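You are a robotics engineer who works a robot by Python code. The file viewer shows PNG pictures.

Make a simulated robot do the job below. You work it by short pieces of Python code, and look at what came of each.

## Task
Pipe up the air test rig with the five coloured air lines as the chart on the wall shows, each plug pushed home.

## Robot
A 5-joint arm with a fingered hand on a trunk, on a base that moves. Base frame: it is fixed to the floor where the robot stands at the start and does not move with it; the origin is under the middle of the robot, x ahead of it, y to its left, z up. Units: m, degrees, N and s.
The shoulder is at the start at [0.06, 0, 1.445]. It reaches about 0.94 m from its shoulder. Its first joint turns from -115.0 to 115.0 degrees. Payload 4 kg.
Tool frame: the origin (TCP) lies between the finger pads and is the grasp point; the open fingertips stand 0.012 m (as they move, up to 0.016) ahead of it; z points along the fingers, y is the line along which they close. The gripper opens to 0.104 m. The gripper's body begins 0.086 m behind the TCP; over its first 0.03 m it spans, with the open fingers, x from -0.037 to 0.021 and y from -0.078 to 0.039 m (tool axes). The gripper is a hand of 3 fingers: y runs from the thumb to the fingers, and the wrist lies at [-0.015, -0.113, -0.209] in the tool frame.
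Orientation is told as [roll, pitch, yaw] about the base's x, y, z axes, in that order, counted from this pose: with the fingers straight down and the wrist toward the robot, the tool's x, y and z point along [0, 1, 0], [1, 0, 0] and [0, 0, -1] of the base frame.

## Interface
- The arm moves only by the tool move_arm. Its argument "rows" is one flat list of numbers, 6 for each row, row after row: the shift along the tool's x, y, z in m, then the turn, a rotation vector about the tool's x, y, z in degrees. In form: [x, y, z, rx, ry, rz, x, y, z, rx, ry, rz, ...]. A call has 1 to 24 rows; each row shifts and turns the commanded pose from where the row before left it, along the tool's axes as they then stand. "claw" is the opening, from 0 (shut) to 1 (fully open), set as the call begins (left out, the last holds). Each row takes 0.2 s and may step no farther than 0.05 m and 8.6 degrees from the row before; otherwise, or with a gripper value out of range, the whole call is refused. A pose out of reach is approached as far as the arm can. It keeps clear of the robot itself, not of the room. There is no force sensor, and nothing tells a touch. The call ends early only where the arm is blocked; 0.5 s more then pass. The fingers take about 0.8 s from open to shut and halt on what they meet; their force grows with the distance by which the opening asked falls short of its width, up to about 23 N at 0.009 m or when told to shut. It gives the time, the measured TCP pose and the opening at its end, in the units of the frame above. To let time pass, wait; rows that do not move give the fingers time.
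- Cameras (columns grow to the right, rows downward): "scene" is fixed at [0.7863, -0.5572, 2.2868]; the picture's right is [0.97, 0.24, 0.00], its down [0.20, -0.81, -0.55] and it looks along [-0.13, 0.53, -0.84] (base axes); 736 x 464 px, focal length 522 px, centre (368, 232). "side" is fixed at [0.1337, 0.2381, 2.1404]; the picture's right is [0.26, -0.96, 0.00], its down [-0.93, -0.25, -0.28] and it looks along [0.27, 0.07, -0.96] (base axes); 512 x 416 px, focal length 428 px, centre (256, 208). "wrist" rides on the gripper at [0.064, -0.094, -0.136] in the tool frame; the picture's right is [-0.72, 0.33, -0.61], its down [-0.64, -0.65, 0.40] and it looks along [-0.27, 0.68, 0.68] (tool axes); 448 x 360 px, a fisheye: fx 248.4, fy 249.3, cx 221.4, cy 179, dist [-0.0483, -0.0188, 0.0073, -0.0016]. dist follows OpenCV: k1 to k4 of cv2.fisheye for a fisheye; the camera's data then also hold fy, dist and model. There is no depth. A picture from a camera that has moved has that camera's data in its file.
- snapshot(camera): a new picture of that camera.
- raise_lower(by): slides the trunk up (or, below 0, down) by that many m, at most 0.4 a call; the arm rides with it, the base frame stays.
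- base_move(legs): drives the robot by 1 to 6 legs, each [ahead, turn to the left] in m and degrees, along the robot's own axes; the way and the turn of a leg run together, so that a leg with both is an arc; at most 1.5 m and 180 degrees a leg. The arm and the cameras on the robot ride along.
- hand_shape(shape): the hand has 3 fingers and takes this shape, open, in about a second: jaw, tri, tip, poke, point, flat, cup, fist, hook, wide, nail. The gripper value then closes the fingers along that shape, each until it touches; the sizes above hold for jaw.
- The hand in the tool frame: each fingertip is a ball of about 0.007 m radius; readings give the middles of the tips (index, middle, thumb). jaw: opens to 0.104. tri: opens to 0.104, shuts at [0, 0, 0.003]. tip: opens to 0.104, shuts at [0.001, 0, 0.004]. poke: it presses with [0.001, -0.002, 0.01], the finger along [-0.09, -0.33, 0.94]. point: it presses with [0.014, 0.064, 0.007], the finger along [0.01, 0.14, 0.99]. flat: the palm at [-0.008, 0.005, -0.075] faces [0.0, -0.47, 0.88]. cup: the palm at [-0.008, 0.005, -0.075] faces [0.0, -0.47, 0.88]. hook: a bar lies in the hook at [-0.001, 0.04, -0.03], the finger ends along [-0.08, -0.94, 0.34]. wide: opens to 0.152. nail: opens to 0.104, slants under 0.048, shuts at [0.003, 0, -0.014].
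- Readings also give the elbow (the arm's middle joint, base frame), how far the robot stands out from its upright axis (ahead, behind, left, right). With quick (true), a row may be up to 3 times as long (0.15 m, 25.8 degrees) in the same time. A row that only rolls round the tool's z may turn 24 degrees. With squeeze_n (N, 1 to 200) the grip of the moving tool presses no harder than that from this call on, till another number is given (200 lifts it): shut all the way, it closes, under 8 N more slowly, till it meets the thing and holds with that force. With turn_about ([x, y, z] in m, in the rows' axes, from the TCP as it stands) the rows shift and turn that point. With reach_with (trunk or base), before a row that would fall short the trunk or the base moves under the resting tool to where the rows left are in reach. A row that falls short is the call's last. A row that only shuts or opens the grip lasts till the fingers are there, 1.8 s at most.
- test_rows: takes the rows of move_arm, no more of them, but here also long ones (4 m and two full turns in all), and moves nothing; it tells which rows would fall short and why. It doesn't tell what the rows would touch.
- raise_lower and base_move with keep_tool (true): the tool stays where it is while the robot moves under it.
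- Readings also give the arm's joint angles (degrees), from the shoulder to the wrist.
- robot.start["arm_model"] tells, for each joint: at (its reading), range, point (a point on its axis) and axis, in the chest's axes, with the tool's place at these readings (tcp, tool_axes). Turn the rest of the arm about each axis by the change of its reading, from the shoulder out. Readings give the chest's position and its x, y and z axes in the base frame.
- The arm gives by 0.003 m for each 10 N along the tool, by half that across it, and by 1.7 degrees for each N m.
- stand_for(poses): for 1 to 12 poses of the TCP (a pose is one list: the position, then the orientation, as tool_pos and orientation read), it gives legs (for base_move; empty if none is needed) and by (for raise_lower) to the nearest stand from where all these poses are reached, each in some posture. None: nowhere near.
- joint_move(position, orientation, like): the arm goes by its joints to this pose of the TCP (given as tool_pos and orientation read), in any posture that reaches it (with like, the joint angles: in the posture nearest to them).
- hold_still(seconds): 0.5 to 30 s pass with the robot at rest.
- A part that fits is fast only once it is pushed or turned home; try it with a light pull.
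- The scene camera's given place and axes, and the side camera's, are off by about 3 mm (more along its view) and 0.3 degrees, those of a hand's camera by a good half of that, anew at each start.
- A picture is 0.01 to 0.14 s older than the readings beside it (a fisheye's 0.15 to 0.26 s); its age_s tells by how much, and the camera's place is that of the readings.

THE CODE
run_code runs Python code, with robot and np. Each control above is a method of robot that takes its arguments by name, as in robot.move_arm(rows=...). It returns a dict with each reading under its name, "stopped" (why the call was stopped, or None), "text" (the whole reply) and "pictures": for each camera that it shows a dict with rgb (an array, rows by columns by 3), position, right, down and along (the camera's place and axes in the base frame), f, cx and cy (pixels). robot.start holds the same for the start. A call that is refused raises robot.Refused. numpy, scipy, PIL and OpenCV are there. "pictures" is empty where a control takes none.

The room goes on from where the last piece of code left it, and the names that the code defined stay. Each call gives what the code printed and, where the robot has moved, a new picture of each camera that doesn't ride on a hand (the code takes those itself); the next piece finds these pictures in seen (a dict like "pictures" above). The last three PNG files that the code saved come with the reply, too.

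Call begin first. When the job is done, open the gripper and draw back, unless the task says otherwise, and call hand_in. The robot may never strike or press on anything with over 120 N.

Request:
begin()

```text
The code runs in /workdir/runs/start0.
time: 0.0
tool_pos: [0.1437, 0.271, 0.9558]
orientation: [2.6, -28.6, 68.0]
opening: 0.1037
shape: jaw
fingertips: [[0.0058, 0.0582, 0.0026], [-0.011, 0.0591, 0.0036], [0.0, -0.0592, 0.0021]]
joint angles: [-70.3, 100.8, 0.0, 128.3, 0.0, -114.8, 2.3]
elbow: [0.171, 0.3079, 1.3447]
trunk travel left (down, up): [-0.958, 0.032]
robot x, y, heading: [-0.0003, 0.0015, 0.3]
stands out: [0.287, 0.286, 0.389, 0.326]
chest position: [0.0056, -0.0001, 1.4454]
chest axes: [[1.0, 0.0, -0.0039], [0.0, 1.0, -0.0002], [0.0039, 0.0002, 1.0]]
at 0 s; pictures: scene, side
```

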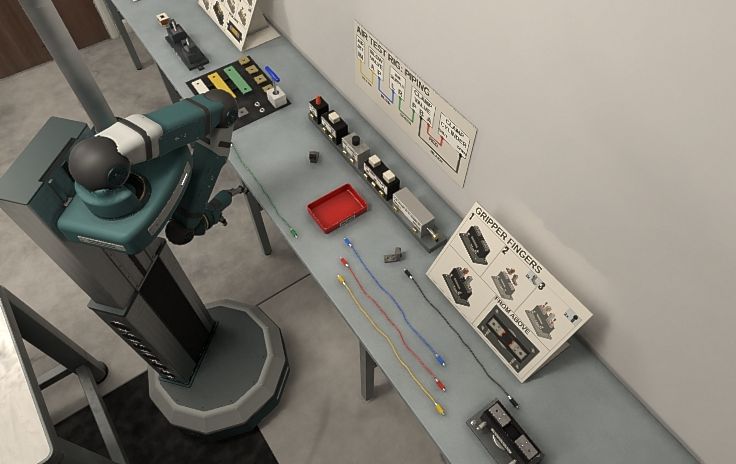

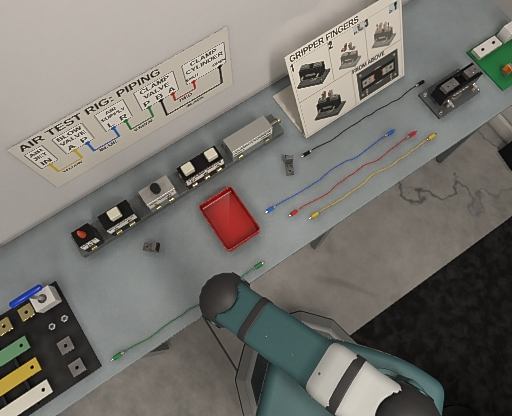

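```python
from PIL import Image
import json
st=robot.start
print({k:v for k,v in st.items() if k not in('pictures','text')})
for k,p in st['pictures'].items():
    print(k,{a:b for a,b in p.items() if a!='rgb'})
def up(img,box,s,name):
    im=Image.fromarray(img).crop(box); im=im.resize((im.width*s,im.height*s),Image.BICUBIC); im.save(name)
up(st['pictures']['scene']['rgb'],(280,0,500,270),4,'a.png')
up(st['pictures']['side']['rgb'],(0,10,320,280),4,'b.png')
r=robot.snapshot(camera='wrist')
print(r['text']); 
Image.fromarray(r['pictures']['wrist']['rgb']).save('w.png')
print({a:b for a,b in r['pictures']['wrist'].items() if a!='rgb'})
```

```text
{'stopped': None, 'time': 0.0, 'tool_pos': [0.1437, 0.271, 0.9558], 'orientation': [2.6, -28.6, 68.0], 'opening': 0.1037, 'shape': 'jaw', 'fingertips': [[0.0058, 0.0582, 0.0026], [-0.011, 0.0591, 0.0036], [0.0, -0.0592, 0.0021]], 'joint angles': [-70.3, 100.8, 0.0, 128.3, 0.0, -114.8, 2.3], 'elbow': [0.171, 0.3079, 1.3447], 'trunk travel left (down, up)': [-0.958, 0.032], 'robot x, y, heading': [-0.0003, 0.0015, 0.3], 'stands out': [0.287, 0.286, 0.389, 0.326], 'chest position': [0.0056, -0.0001, 1.4454], 'chest axes': [[1.0, 0.0, -0.0039], [0.0, 1.0, -0.0002], [0.0039, 0.0002, 1.0]], 'arm_model': {'at': [-70.27, 100.8, 0.0, 128.33, -0.01, -114.76, 2.34], 'range': [[-112.0, 112.0], [-18.0, 155.0], [0.0, 0.0], [2.0, 147.0], [0.0, 0.0], [-115.0, 115.0], [-172.0, 172.0]], 'point': [[0.0547, -0.0003, -0.1005], [0.0544, -0.0003, -0.0005], [0.0882, 0.0938, -0.0194], [0.1649, 0.3069, -0.1002], [0.1446, 0.2492, -0.2029], [0.0837, 0.0776, -0.361], [0.1053, 0.1376, -0.3897]], 'axis': [[0.0039, 0.0002, -1.0], [-0.9413, 0.3375, -0.0036], [0.0, 0.0, 0.0], [-0.9413, 0.3375, -0.0036], [0.0, 0.0, 0.0], [-0.9413, 0.3375, -0.0036], [0.3091, 0.8576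, -0.4112]], 'slides': [False, False, False, False, False, False, False], 'tcp': [0.1362, 0.2716, -0.4894], 'tool_axes': [[-0.935, 0.3531, 0.0336], [0.3249, 0.8148, 0.4801], [0.1421, 0.4598, -0.8766]]}}
scene {'position': array([ 0.7863, -0.5572,  2.2868]), 'right': array([0.9709, 0.2397, 0.    ]), 'down': array([ 0.2005, -0.812 , -0.5481]), 'along': array([-0.1314,  0.5322, -0.8364]), 'f': 522.0, 'cx': 368.0, 'cy': 232.0, 'age_s': 0.032}
wrist {'position': array([0.0354, 0.1548, 1.0328]), 'right': array([ 0.6954, -0.272 ,  0.6652]), 'down': array([ 0.4378, -0.5736, -0.6923]), 'along': array([ 0.5698,  0.7728, -0.2798]), 'f': 248.4, 'cx': 221.4, 'cy': 179.0, 'fy': 249.3, 'dist': array([-0.0483, -0.0188,  0.0073, -0.0016]), 'model': 'fisheye', 'age_s': 0.189}
side {'position': array([0.1337, 0.2381, 2.1404]), 'right': array([ 0.2645, -0.9644,  0.    ]), 'down': array([-0.926 , -0.2539, -0.2792]), 'along': array([ 0.2693,  0.0738, -0.9602]), 'f': 428.3, 'cx': 256.0, 'cy': 208.0, 'age_s': 0.033}
taken
{'position': array([0.0354, 0.1548, 1.0328]), 'right': array([ 0.6954, -0.272 ,  0.6652]), 'down': array([ 0.4378, -0.5736, -0.6923]), 'along': array([ 0.5698,  0.7728, -0.2798]), 'f': 248.4, 'cx': 221.4, 'cy': 179.0, 'fy': 249.3, 'dist': array([-0.0483, -0.0188,  0.0073, -0.0016]), 'model': 'fisheye', 'age_s': 0.189}
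at 0 s; pictures: a.png, b.png, w.png
```

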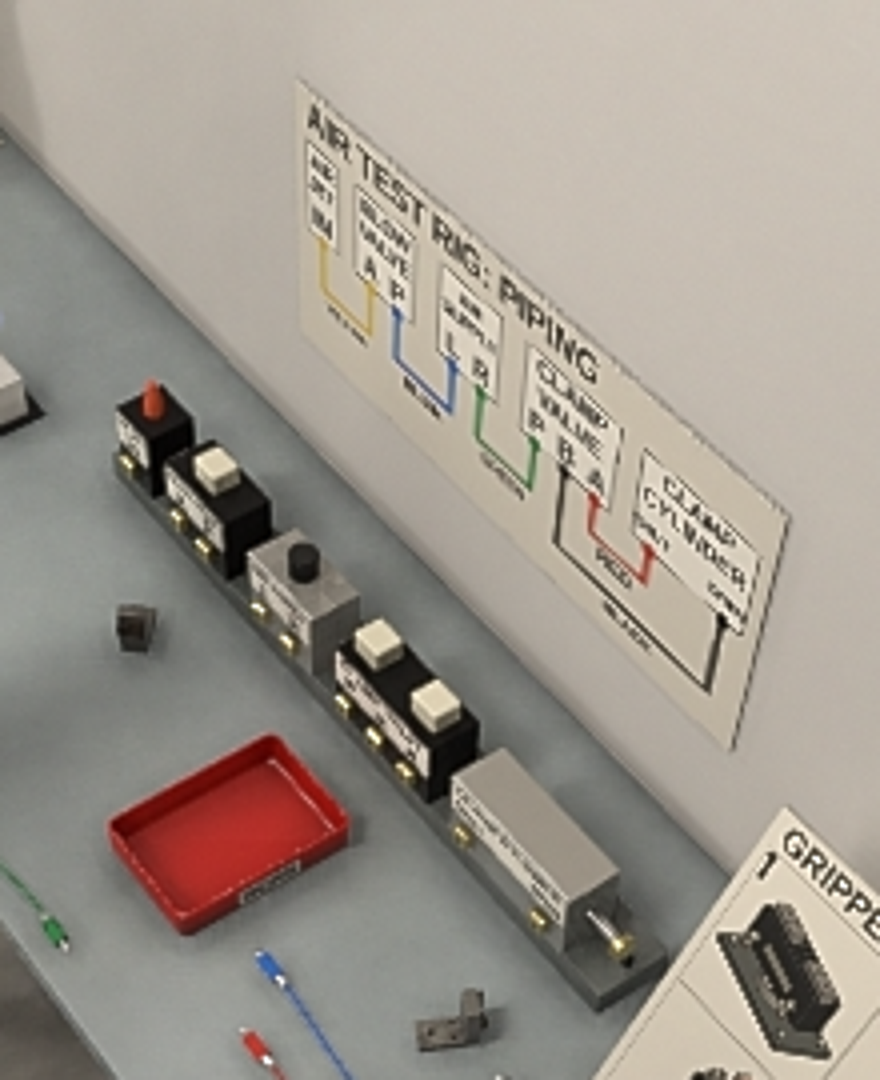

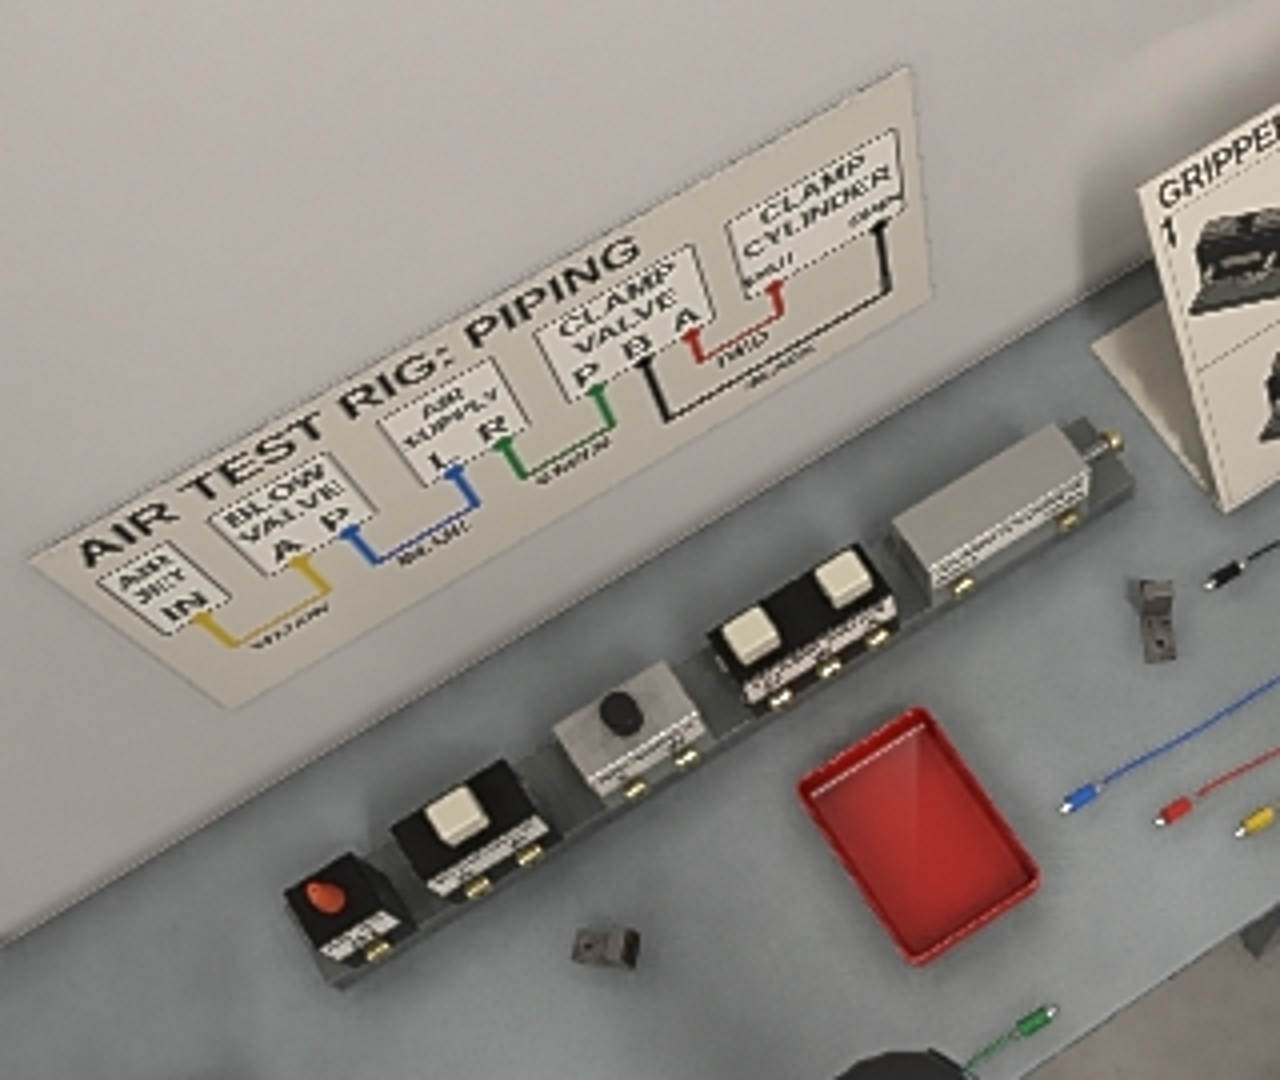

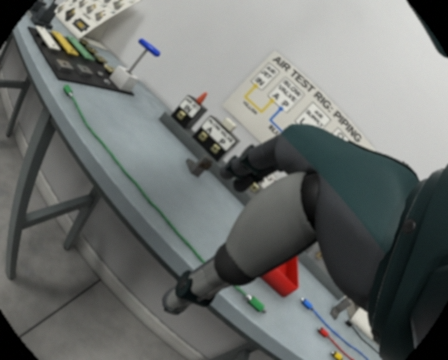

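```python
import cv2
np.set_printoptions(precision=4,suppress=True,linewidth=150)
def ray(p,u,v):
    if p.get('model')=='fisheye':
        K=np.array([[p['f'],0,p['cx']],[0,p['fy'],p['cy']],[0,0,1.]])
        xd=(u-p['cx'])/p['f']; yd=(v-p['cy'])/p['fy']; td=np.hypot(xd,yd); k=p['dist']; t=td
        for i in range(30):
            t=t-(t*(1+k[0]*t**2+k[1]*t**4+k[2]*t**6+k[3]*t**8)-td)/(1+3*k[0]*t**2+5*k[1]*t**4+7*k[2]*t**6+9*k[3]*t**8)
        s=np.sin(t)/td if td>1e-9 else 1
        d=p['right']*xd*s+p['down']*yd*s+p['along']*np.cos(t)
    else:
        d=p['right']*(u-p['cx'])/p['f']+p['down']*(v-p['cy'])/p['f']+p['along']
    return np.array(p['position']),d/np.linalg.norm(d)
def proj(p,X):
    X=np.asarray(X,float); d=X-p['position']; x=d@p['right']; y=d@p['down']; z=d@p['along']
    if p.get('model')=='fisheye':
        r=np.hypot(x,y); t=np.arctan2(r,z); k=p['dist']; td=t*(1+k[0]*t**2+k[1]*t**4+k[2]*t**6+k[3]*t**8)
        return np.stack([p['cx']+p['f']*td*x/np.maximum(r,1e-12),p['cy']+p['fy']*td*y/np.maximum(r,1e-12)],-1)
    return np.stack([p['cx']+p['f']*x/z,p['cy']+p['f']*y/z],-1)
def tri(obs):
    A=np.zeros((3,3));b=np.zeros(3);rs=[ray(*o) for o in obs]
    for o,d in rs:
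        M=np.eye(3)-np.outer(d,d);A+=M;b+=M@o
    X=np.linalg.solve(A,b)
    return X,[round(float(np.linalg.norm(np.cross(X-o,d))),4) for o,d in rs]
def onz(p,u,v,z):
    o,d=ray(p,u,v); return o+d*(z-o[2])/d[2]
S0=st['pictures']['scene'];D0=st['pictures']['side']
pa=[(127,463),(178,516),(203,547),(259,607),(288,641),(344,702),(374,735),(405,771),(462,834),(539,917)]
pb=[(378,951),(478,888),(530,856),(636,790),(686,758),(780,699),(829,668),(877,638),(962,586),(1068,521)]
for a,b in zip(pa,pb):
    print(tri([(S0,280+(a[0]+.5)/4-.5,(a[1]+.5)/4-.5),(D0,(b[0]+.5)/4-.5,10+(b[1]+.5)/4-.5)]))
for n,a,b in [('g',(294,233),(259,265)),('b1',(348,242),(270,209)),('r1',(344,262),(294,212)),('y1',(341,280),(314,215)),('k1',(408,273),(306,153)),('b2',(440,360),(390,133)),('r2',(441,385),(412,134)),('y2',(441,410),(431,137)),('k2',(515,403),(419,84))]:
    print(n,tri([(S0,*a),(D0,*b)]))
up(S0['rgb'],(210,120,560,460),3,'a.png')
up(D0['rgb'],(190,40,512,290),4,'b.png')
```

```text
(array([0.2425, 0.7578, 0.9159]), [0.0057, 0.0057])
(array([0.3063, 0.705 , 0.9151]), [0.0063, 0.0063])
(array([0.3388, 0.6764, 0.9133]), [0.0053, 0.0053])
(array([0.407 , 0.6164, 0.9169]), [0.0055, 0.0055])
(array([0.441 , 0.589 , 0.9127]), [0.0047, 0.0047])
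(array([0.5045, 0.5351, 0.9124]), [0.0045, 0.0045])
(array([0.5378, 0.5062, 0.9132]), [0.0043, 0.0043])
(array([0.5715, 0.4781, 0.9104]), [0.0037, 0.0037])
(array([0.6308, 0.4272, 0.9093]), [0.0038, 0.0038])
(array([0.7067, 0.3624, 0.9087]), [0.0045, 0.0045])
g (array([0.3266, 0.2836, 0.8637]), [0.0045, 0.0045])
b1 (array([0.5053, 0.2964, 0.8569]), [0.0041, 0.0041])
r1 (array([0.5138, 0.221 , 0.8596]), [0.0027, 0.0027])
y1 (array([0.5214, 0.1586, 0.8571]), [0.0025, 0.0025])
k1 (array([0.7174, 0.2313, 0.8583]), [0.0028, 0.0028])
b2 (array([ 0.8607, -0.0192,  0.8556]), [0.0024, 0.0024])
r2 (array([ 0.8751, -0.0891,  0.8577]), [0.0023, 0.0023])
y2 (array([ 0.8864, -0.1534,  0.8489]), [0.0029, 0.0029])
k2 (array([ 1.0794, -0.0848,  0.8413]), [0.0032, 0.0032])
at 0 s; pictures: a.png, b.png
```

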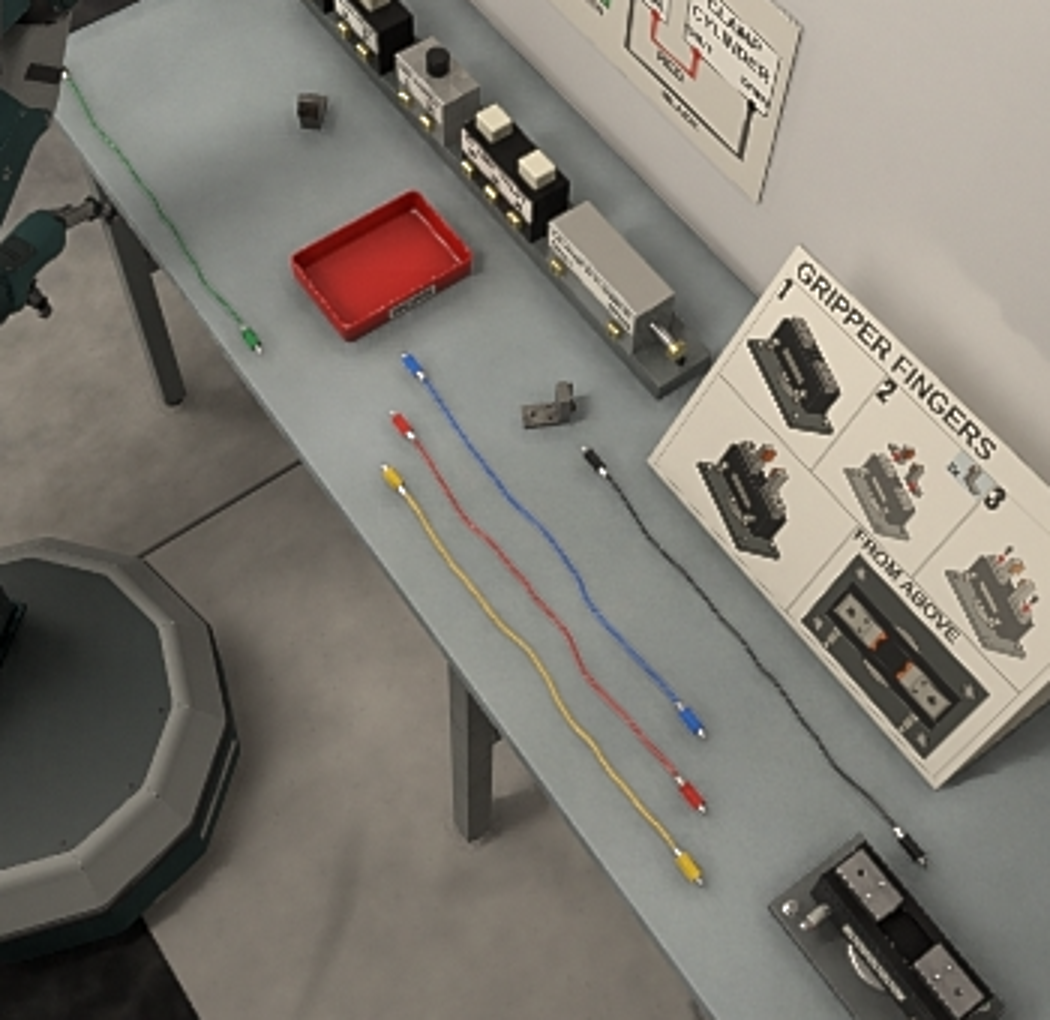

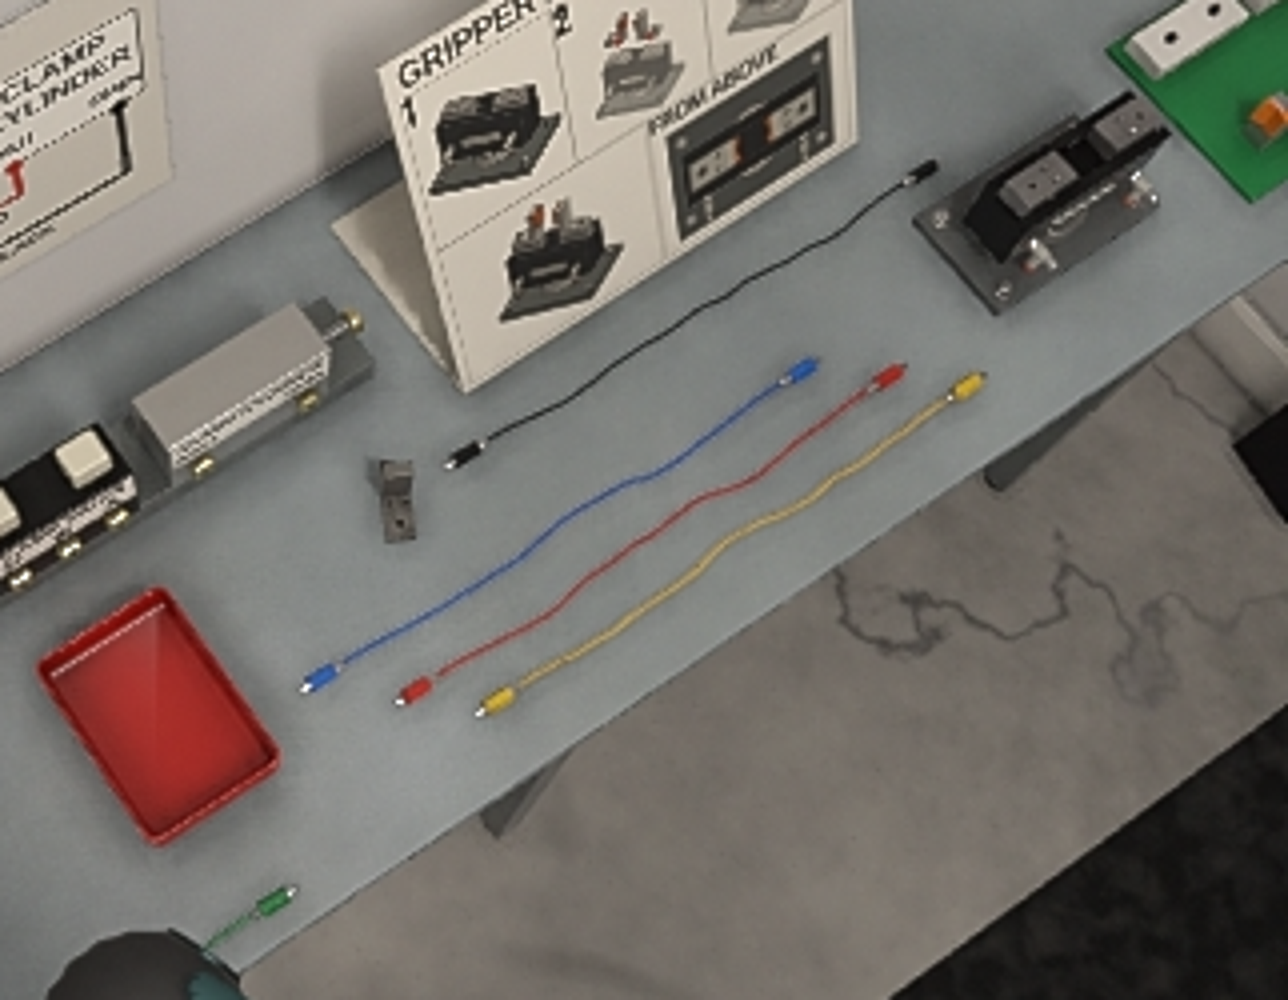

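```python
from scipy.spatial.transform import Rotation as Rot
from scipy.optimize import least_squares
R0=np.array([[0,1,0],[1,0,0],[0,0,-1.]]).T
def ori2R(o): return Rot.from_euler('xyz',o,degrees=True).as_matrix()@R0
def R2ori(R): return Rot.from_matrix(R@R0.T).as_euler('xyz',degrees=True)
def rv(v): return Rot.from_rotvec(np.asarray(v,float),degrees=True).as_matrix()
def unit(v): v=np.asarray(v,float); return v/np.linalg.norm(v)
am=st['arm_model']; JI=[0,1,3,5,6]
Cax=np.array(st['chest axes']).T
# model in a level chest frame
Pm=(Cax@np.array(am['point']).T).T[JI]; Am=np.array([unit(Cax@np.array(am['axis'][i])) for i in JI])
Tm=Cax@np.array(am['tcp']); Rm=Rot.from_matrix(Cax@np.array(am['tool_axes']).T).as_matrix(); Qm=np.array(am['at'])[JI]; LIM=np.array(am['range'])[JI]
print(Pm,Am,Tm+st['chest position'],R2ori(Rm))
def fkc(q,pts=False):
    R=np.eye(3);t=np.zeros(3);J=[]
    for i in range(5):
        J.append(R@Pm[i]+t)
        Ri=rv(Am[i]*(q[i]-Qm[i])); t=R@(Pm[i]-Ri@Pm[i])+t; R=R@Ri
    return (R@Tm+t,R@Rm,np.array(J)) if pts else (R@Tm+t,R@Rm)
p,R,J=fkc(np.zeros(5),True); print(p,R,J)
print('roll axis in tool',Rm.T@Am[4],'wrist in tool',Rm.T@(Pm[3]-Tm),Rm.T@(Pm[4]-Tm))
ang=np.radians(-40.4); U=np.array([np.cos(ang),np.sin(ang),0]); N=np.array([-np.sin(ang),np.cos(ang),0]); Z=np.array([0,0,1.])
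B=np.stack([U,N,Z],1)
def tob(X): return np.asarray(X)@B
def frb(X): return np.asarray(X)@B.T
for n,p,uv,z in [('edge',S0,(445,463),.85),('edge',S0,(233,160),.85),('edge',S0,(130,28),.85),('edge',D0,(512,105),.85),('edge',D0,(60,413),.85),('wall',D0,(0,246),.85),('wall',D0,(285,76),.85),
  ('leg',S0,(366,399),0),('leg',S0,(268,253),0),('leg',S0,(215,218),0),('leg',D0,(313,248),0),('leg',D0,(438,162),0),('tbl',S0,(0,290),.85),('tbl',S0,(52,445),.85),('tblleg',S0,(100,380),0),('tblleg',S0,(78,463),0.2),
  ('tray',D0,(200,207),.87),('tray',D0,(230,187),.87),('tray',D0,(260,230),.87),('tray',D0,(229,251),.87),('br1',D0,(151,247),.86),('br2',D0,(289,166),.86),('sign',D0,(306,138),.85),('sign',D0,(404,76),.85),('g2',D0,(119,356),.856),('fixture',D0,(419,95),.86),('fixture',D0,(439,117),.86),('mat',D0,(101,365),.85),('mat',D0,(55,281),.85)]:
    print(n,tob(onz(p,*uv,z)))
print(tob(tri([(S0,477,203),(D0,285,57)])[0]))
up(S0['rgb'],(0,0,460,464),2,'a.png')
```

```text
[[ 0.0543 -0.0003 -0.1007]
 [ 0.0544 -0.0003 -0.0007]
 [ 0.1645  0.3069 -0.1009]
 [ 0.0823  0.0775 -0.3613]
 [ 0.1038  0.1375 -0.3901]] [[ 0.      0.     -1.    ]
 [-0.9413  0.3375  0.    ]
 [-0.9413  0.3375  0.    ]
 [-0.9413  0.3375  0.    ]
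 [ 0.3075  0.8575 -0.4126]] [0.1399 0.2714 0.9554] [  2.4269 -28.5978  68.1477]
[0.0894 0.0147 0.9287] [[-0.0001 -0.7987  0.6017]
 [ 1.     -0.0001  0.    ]
 [ 0.      0.6017  0.7987]] [[ 0.0543 -0.0003 -0.1007]
 [ 0.0544 -0.0004 -0.0007]
 [ 0.0916 -0.0004  0.3386]
 [ 0.0541 -0.0004  0.6933]
 [ 0.054  -0.0004  0.7632]]
roll axis in tool [-0.      0.6018  0.7987] wrist in tool [-0.0151 -0.1135 -0.2092] [-0.0151 -0.0714 -0.1534]
edge [0.8822 0.3832 0.85  ]
edge [-0.3426  0.4206  0.85  ]
edge [-1.2953  0.4106  0.85  ]
edge [1.0764 0.3909 0.85  ]
edge [-0.6184  0.3961  0.85  ]
wall [-0.5565  0.9189  0.85  ]
wall [0.5082 0.9133 0.85  ]
leg [0.44   0.4486 0.    ]
leg [-0.4508  0.4714  0.    ]
leg [-0.8056  0.3505  0.    ]
leg [0.4179 0.4453 0.    ]
leg [1.251  0.4445 0.    ]
tbl [-0.2911 -0.4054  0.85  ]
tbl [ 0.2531 -0.417   0.85  ]
tblleg [-0.3136 -0.4569  0.    ]
tblleg [ 0.0528 -0.5859  0.2   ]
tray [0.0143 0.6734 0.87  ]
tray [0.1268 0.6758 0.87  ]
tray [0.1264 0.5088 0.87  ]
tray [0.0129 0.5078 0.87  ]
br1 [-0.1754  0.6532  0.86  ]
br2 [0.3235 0.632  0.86  ]
sign [0.4302 0.6838 0.85  ]
sign [0.8472 0.6824 0.85  ]
g2 [-0.4098  0.434   0.856 ]
fixture [0.8349 0.5941 0.86  ]
fixture [0.8361 0.4937 0.86  ]
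mat [-0.4654  0.4424  0.85  ]
mat [-0.4658  0.7286  0.85  ]
[0.4325 0.8377 1.1075]
at 0 s; pictures: a.png
```

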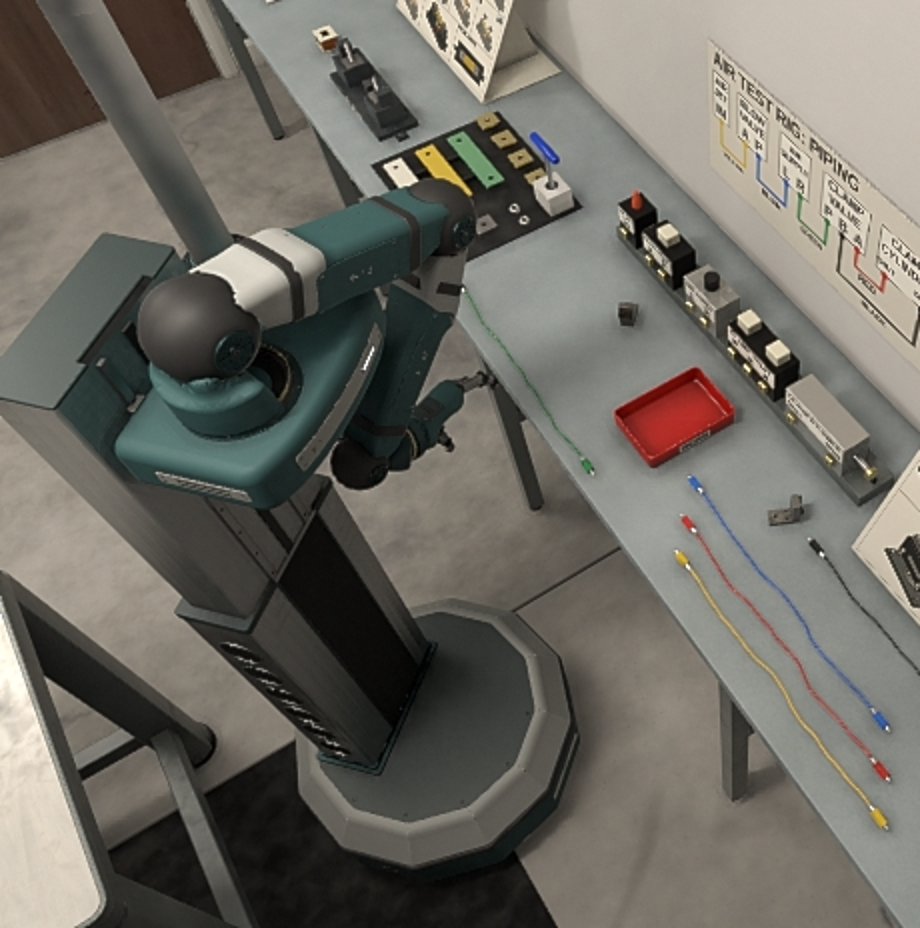

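```python
AX=Rm.T@Am[4]
last=dict(st)
def upd(r):
    global last
    if 'tool_pos' in r: last=r
    return r
def cur(): return np.array(last['tool_pos']),ori2R(last['orientation'])
def curq(): return np.array(last['joint angles'])[JI]
def chest():
    c=np.array(last['chest position']); C=np.array(last['chest axes']).T
    h=np.arctan2(C[1,0],C[0,0]); return c,rv([0,0,np.degrees(h)])
def fk(q,ch=None,pts=False):
    c,C=ch or chest(); p,R,J=fkc(q,True)
    return (c+C@p,C@R,c+J@C.T) if pts else (c+C@p,C@R)
def solve(p,orif,q0=None,ch=None):
    # orif(R,q) -> 2+ residuals
    q0=curq() if q0 is None else np.array(q0,float)
    ch=ch or chest()
    def f(q):
        pp,R=fk(q,ch); return np.r_[(pp-p)*100,np.atleast_1d(orif(R,q))]
    s=least_squares(f,np.clip(q0,LIM[:,0]+.01,LIM[:,1]-.01),bounds=(LIM[:,0],LIM[:,1]),xtol=1e-10,ftol=1e-10)
    return s.x,float(np.abs(s.fun).max())
def ikpr(p,phi,roll,q0=None,ch=None): return solve(np.asarray(p),lambda R,q:[(q[1]+q[2]+q[3]-phi)*.1,(q[4]-roll)*.1],q0,ch)
def rows_of(poses,start):
    p0,Ra=start; rows=[]
    for p,R in poses:
        rows.append(np.r_[Ra.T@(p-p0),Rot.from_matrix(Ra.T@R).as_rotvec(degrees=True)]); p0,Ra=p,R
    return np.array(rows)
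def show(r=None):
    r=r or last; p,R=cur()
    print('t',r.get('time'),'stop',r.get('stopped'),'tcp(b)',tob(p),'ori',r['orientation'],'open',r['opening'],'q',curq(),'base',tob(np.r_[r['robot x, y, heading'][:2],0])[:2],r['robot x, y, heading'][2],'chestz',r['chest position'][2])
def path_to(q1,step=0.025,astep=5):
    q0=curq(); ch=chest(); pa,Ra=fk(q0,ch); pb,Rb=fk(q1,ch)
    f0=q0[1:4].sum(); f1=q1[1:4].sum()
    n=int(max(1,np.ceil(np.linalg.norm(pb-pa)/step),np.ceil(np.sqrt((f1-f0)**2+(abs(q1[4]-q0[4])+abs(q1[0]-q0[0]))**2)/astep)))
    out=[];q=q0;qs=[]
    for i in range(1,n+1):
        s=i/n; q,e=ikpr(pa+(pb-pa)*s,f0+(f1-f0)*s,q0[4]+(q1[4]-q0[4])*s,q,ch)
        assert e<0.05,('unreachable on way',i,n,q,e)
        out.append(fk(q,ch)); qs.append(q)
    return out,np.array(qs)
def run_rows(rows,**kw):
    for i in range(0,len(rows),24):
        r=upd(robot.move_arm(rows=[float(x) for x in np.ravel(rows[i:i+24])],**kw))
        if r['stopped']: print('STOPPED',r['stopped']); break
    return r
print(fk(curq())[0],cur()[0])
q1,e=ikpr(frb([-0.05,0.42,1.12]),125,0); print(q1,e)
poses,qs=path_to(q1); rows=rows_of(poses,fk(curq())); print(qs)
print(robot.test_rows(rows=[float(x) for x in rows[:24].ravel()])['text'])
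```

```text
[0.1399 0.2717 0.9555] [0.1437 0.271  0.9558]
[-61.5164  49.8657 146.3513 -71.217    0.    ] 1.1102230246251565e-14
[[ -69.0005   95.8089  131.7874 -112.1073    2.0444]
 [ -67.8022   90.6017  134.9732 -108.8972    1.7889]
 [ -66.6947   85.1716  137.833  -105.1379    1.5333]
 [ -65.669    79.5256  140.3369 -100.8069    1.2778]
 [ -64.717    73.6902  142.4511  -95.8968    1.0222]
 [ -63.8318   67.7165  144.1402  -90.4234    0.7667]
 [ -63.0069   61.6826  145.3706  -84.4309    0.5111]
 [ -62.2367   55.6918  146.1139  -77.9947    0.2556]
 [ -61.5164   49.8657  146.3513  -71.217     0.    ]]
would fall short: row 1, 2, 3, 4, 5, 6, 7, 8, 9 (row 1: the arm would meet the robot's body; short by 0.019 m and 1.0 degrees; the last pose is in reach with the trunk moved by -0.75 m; with reach_with the robot looks for a place from which the rows are in reach)
fingertips at the last pose, as now bent (base frame): [[0.257, 0.405, 1.134], [0.272, 0.398, 1.134], [0.209, 0.304, 1.1]]
at 0 s; pictures: scene, side
```

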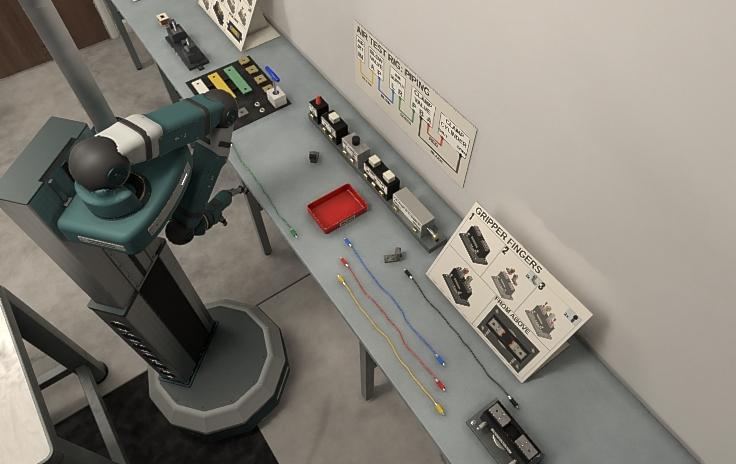

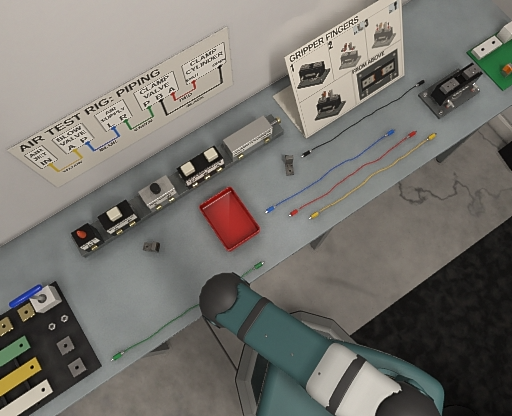

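```python
def qpath(qs,astep=6):
    out=[];q=curq()
    for q1 in qs:
        q1=np.array(q1,float); n=int(np.ceil(np.abs(q1-q).max()/astep))
        for i in range(1,n+1): out.append(q+(q1-q)*i/n)
        q=q1
    return out
def testq(qs,astep=8):
    qq=qpath(qs,astep); rows=rows_of([fk(q) for q in qq],fk(curq()))
    r=robot.test_rows(rows=[float(x) for x in rows[:24].ravel()]); return r,qq
for q in [[-70,70,110,-60,0],[-70,80,100,-60,0],[-70,60,115,-50,0]]:
    r,qq=testq([q]); print(q,tob(fk(q)[0]),len(qq),r['text']); 
print(r.keys())
```

```text
[-70, 70, 110, -60, 0] [-0.1618  0.5538  1.0228] 7 every row is in reach
fingertips at the last pose, as now bent (base frame): [[0.25, 0.581, 1.042], [0.266, 0.576, 1.042], [0.218, 0.477, 0.998]]
[-70, 80, 100, -60, 0] [-0.165   0.5623  0.964 ] 7 every row is in reach
fingertips at the last pose, as now bent (base frame): [[0.253, 0.589, 0.983], [0.269, 0.585, 0.983], [0.221, 0.486, 0.939]]
[-70, 60, 115, -50, 0] [-0.1611  0.552   1.0681] 9 every row is in reach
fingertips at the last pose, as now bent (base frame): [[0.25, 0.58, 1.082], [0.266, 0.576, 1.082], [0.217, 0.474, 1.048]]
dict_keys(['stopped', 'text', 'every row is in reach', 'fingertips at the last pose, as now bent (base frame)', 'pictures'])
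at 0 s; pictures: scene, side
```

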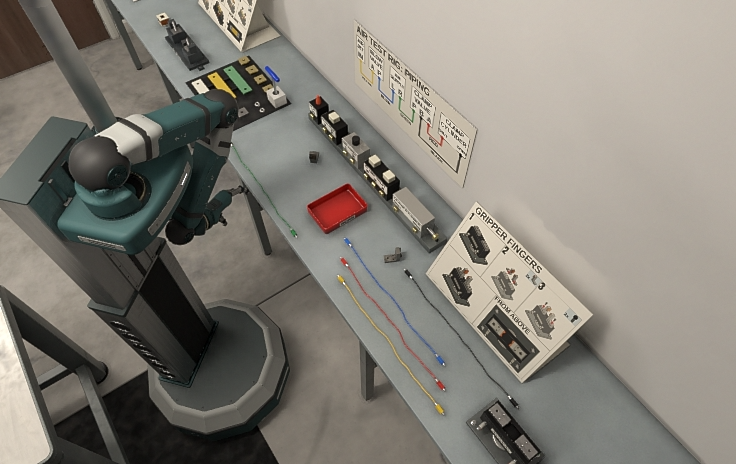

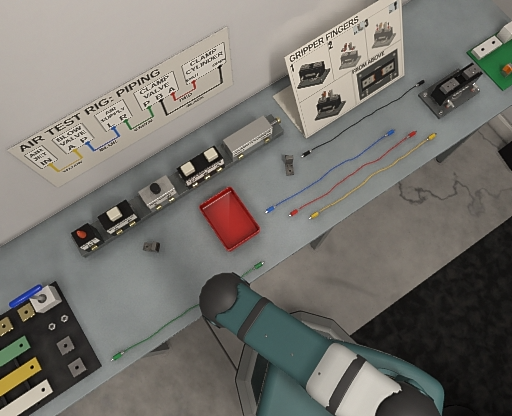

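```python
def goq(qs,astep=6,zmin=0.93,**kw):
    qq=qpath(qs,astep); poses=[fk(q) for q in qq]
    if not qq: return
    zs=min(p[2] for p,R in poses); assert zs>zmin,zs
    rows=rows_of(poses,fk(curq()))
    if np.linalg.norm(rows[:,:3],axis=1).max()>0.045 or np.linalg.norm(rows[:,3:],axis=1).max()>8:
        return goq(qs,astep*0.75,zmin,**kw)
    for i in range(0,len(rows),24):
        t=robot.test_rows(rows=[float(x) for x in rows[i:i+24].ravel()])['text']
        assert t.startswith('every row'),t
        r=run_rows(rows[i:i+24],**kw)
        if r['stopped']: break
    show()
PICS={}
def snap(name=None,s=2,box=None,f='w.png'):
    r=robot.snapshot(camera='wrist'); p=r['pictures']['wrist']; p['last']=dict(last)
    if name: PICS[name]=p
    if f: up(p['rgb'],box or (0,0,448,360),s,f)
    return p
goq([[-70,60,115,-50,0]])
print(last['text']); print(fk(curq())[0],R2ori(fk(curq())[1]))
p=snap('v1',3)
```

```text
t 3.5 stop None tcp(b) [-0.1602  0.5545  1.0672] ori [0.3, -17.8, 70.1] open 0.1038 q [-70.2  60.3 114.8 -50.    0.1] base [-0.0012  0.0009] 0.3 chestz 1.4454
time: 3.5
tool_pos: [0.2374, 0.5261, 1.0672]
orientation: [0.3, -17.8, 70.1]
opening: 0.1038
shape: jaw
fingertips: [[0.0058, 0.0582, 0.0026], [-0.011, 0.0591, 0.0036], [0.0, -0.0592, 0.0021]]
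joint angles: [-70.2, 60.3, 0.0, 114.8, 0.0, -50.0, 0.1]
elbow: [0.1681, 0.2922, 1.5779]
joints allow a turn about the tool's z of: [0.0, 0.0]
trunk travel left (down, up): [-0.958, 0.032]
robot x, y, heading: [-0.0003, 0.0015, 0.3]
stands out: [0.287, 0.286, 0.593, 0.326]
chest position: [0.0056, -0.0001, 1.4454]
chest axes: [[1.0, 0.0, -0.0039], [0.0, 1.0, -0.0002], [0.0039, 0.0002, 1.0]]
[0.2331 0.5253 1.0661] [  0.0852 -17.9072  70.1222]
at 4 s; pictures: scene, side, w.png
```

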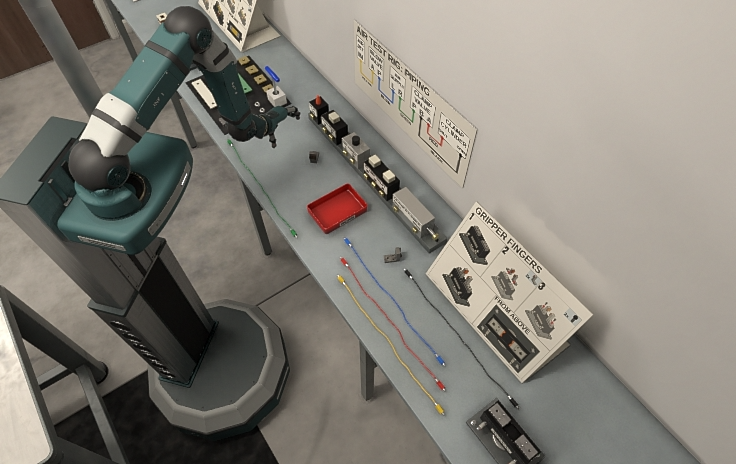

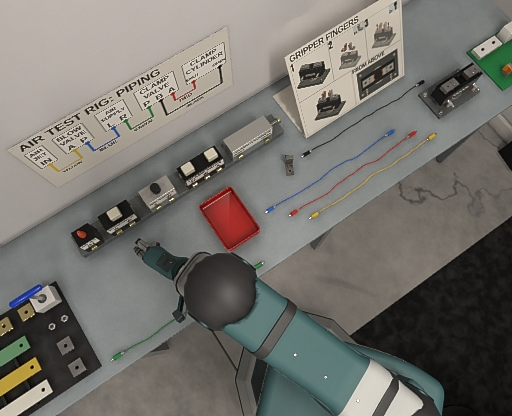

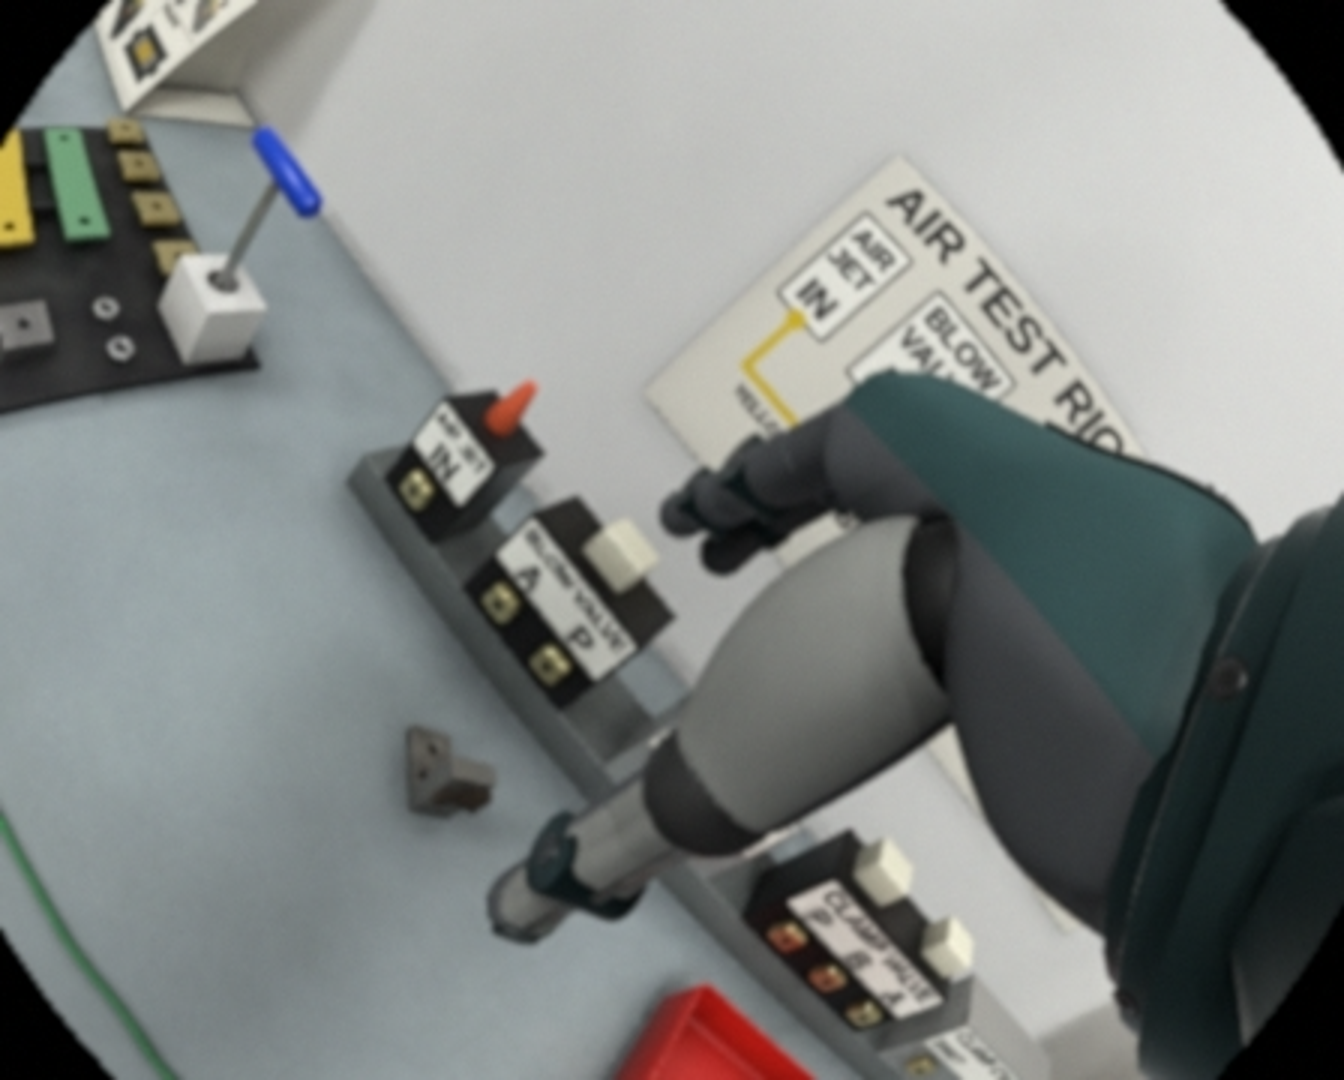

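```python
p=PICS['v1']; pt,Rt=cur()
CP=Rt.T@(p['position']-pt); CR=Rt.T@np.stack([p['right'],p['down'],p['along']],1); print(CP,CR.T)
def cam(pt,Rt):
    d={k:PICS['v1'][k] for k in('f','fy','cx','cy','dist','model')}
    d['position']=pt+Rt@CP; M=Rt@CR; d['right'],d['down'],d['along']=M.T; return d
for pb,phi,roll in [([0.0,0.66,0.98],110,0),([0.0,0.66,0.98],115,-30),([0.0,0.67,0.97],115,-30),([0.22,0.67,0.97],115,-30)]:
    q,e=ikpr(frb(pb),phi,roll); pt,Rt,J=fk(q,pts=True); c=cam(pt,Rt)
    print(q,e,'cam',tob(c['position']),'wrist',tob(J[3]),'thumb',tob(pt+Rt@[0,-.06,0]))
    print(proj(c,frb([[u,0.734,0.91] for u in(-.306,-.224,-.18,-.09,-.046,.037,.081,.125,.203)])).round().tolist())
```

```text
[ 0.0635 -0.0958 -0.1347] [[-0.7202  0.3265 -0.6121]
 [-0.6397 -0.6541  0.4036]
 [-0.2686  0.6823  0.68  ]]
[-52.437   84.0446  90.2704 -64.315   -0.    ] 1.1102230246251565e-14 cam [-0.0558  0.5033  1.0408] wrist [0.0254 0.4519 1.0936] thumb [0.0025 0.6097 0.9473]
[[10.0, 71.0], [35.0, 104.0], [54.0, 126.0], [106.0, 179.0], [137.0, 207.0], [196.0, 254.0], [224.0, 274.0], [249.0, 291.0], [285.0, 314.0]]
[-54.2465  81.1008  91.171  -57.2719 -30.    ] 2.220446049250313e-14 cam [-0.044   0.4944  1.0246] wrist [0.0114 0.463  1.114 ] thumb [0.028  0.6118 0.9576]
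[[111.0, -3.0], [116.0, 38.0], [122.0, 66.0], [139.0, 138.0], [151.0, 177.0], [176.0, 249.0], [190.0, 282.0], [202.0, 311.0], [221.0, 350.0]]
[-54.1731  83.2002  87.4734 -55.6736 -30.    ] 1.1102230246251565e-14 cam [-0.0442  0.5045  1.0146] wrist [0.0112 0.473  1.104 ] thumb [0.0279 0.6218 0.9476]
[[113.0, -9.0], [119.0, 31.0], [125.0, 60.0], [143.0, 135.0], [155.0, 176.0], [182.0, 251.0], [195.0, 285.0], [208.0, 315.0], [227.0, 354.0]]
[-34.5885  84.3386  82.651  -51.9896 -30.    ] 4.905587047687732e-12 cam [0.1229 0.5288 1.0146] wrist [0.1645 0.4807 1.104 ] thumb [0.2301 0.6152 0.9476]
[[71.0, -98.0], [69.0, -85.0], [69.0, -76.0], [72.0, -46.0], [76.0, -25.0], [90.0, 31.0], [104.0, 70.0], [120.0, 112.0], [154.0, 185.0]]
at 4 s; pictures: none, as the robot has not moved
```

```python
def camcheck(p):
    pt,Rt=np.array(p['last']['tool_pos']),ori2R(p['last']['orientation'])
    print('CP',Rt.T@(p['position']-pt),'dR',Rot.from_matrix(Rt.T@np.stack([p['right'],p['down'],p['along']],1)@CR.T).as_rotvec(degrees=True))
p0=dict(st['pictures']['wrist']);p0['last']=st; camcheck(p0)
def gol(q1,step=0.025,astep=5,**kw):
    poses,qs=path_to(q1,step,astep); rows=rows_of(poses,fk(curq()))
    for i in range(0,len(rows),24):
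        t=robot.test_rows(rows=[float(x) for x in rows[i:i+24].ravel()])['text']
        assert t.startswith('every row'),t
        r=run_rows(rows[i:i+24],**kw)
        if r['stopped']: break
    show()
def gopr(pb,phi,roll,**kw):
    q,e=ikpr(frb(pb),phi,roll); assert e<0.02,(q,e); gol(q,**kw)
gopr([0.0,0.64,1.04],115,-30)
gopr([0.0,0.67,0.975],115,-30)
p=snap('v2',3); camcheck(p)
up(p['rgb'],(100,100,240,300),6,'a.png')
```

```text
CP [ 0.0631 -0.0934 -0.1359] dR [-0.0334 -0.0755  0.0379]
t 6.5 stop None tcp(b) [0.0033 0.6405 1.0408] ori [-29.2, -22.0, 79.9] open 0.1038 q [-54.4  70.3 104.2 -59.7 -30.1] base [-0.0012  0.0009] 0.3 chestz 1.4454
t 7.6 stop None tcp(b) [0.005  0.673  0.9743] ori [-29.1, -21.8, 79.4] open 0.1038 q [-54.1  82.3  88.5 -55.7 -30. ] base [-0.0012  0.0009] 0.3 chestz 1.4455
CP [ 0.0649 -0.0925 -0.1368] dR [-0.174   0.1275 -0.1937]
at 8 s; pictures: scene, side, w.png, a.png
```

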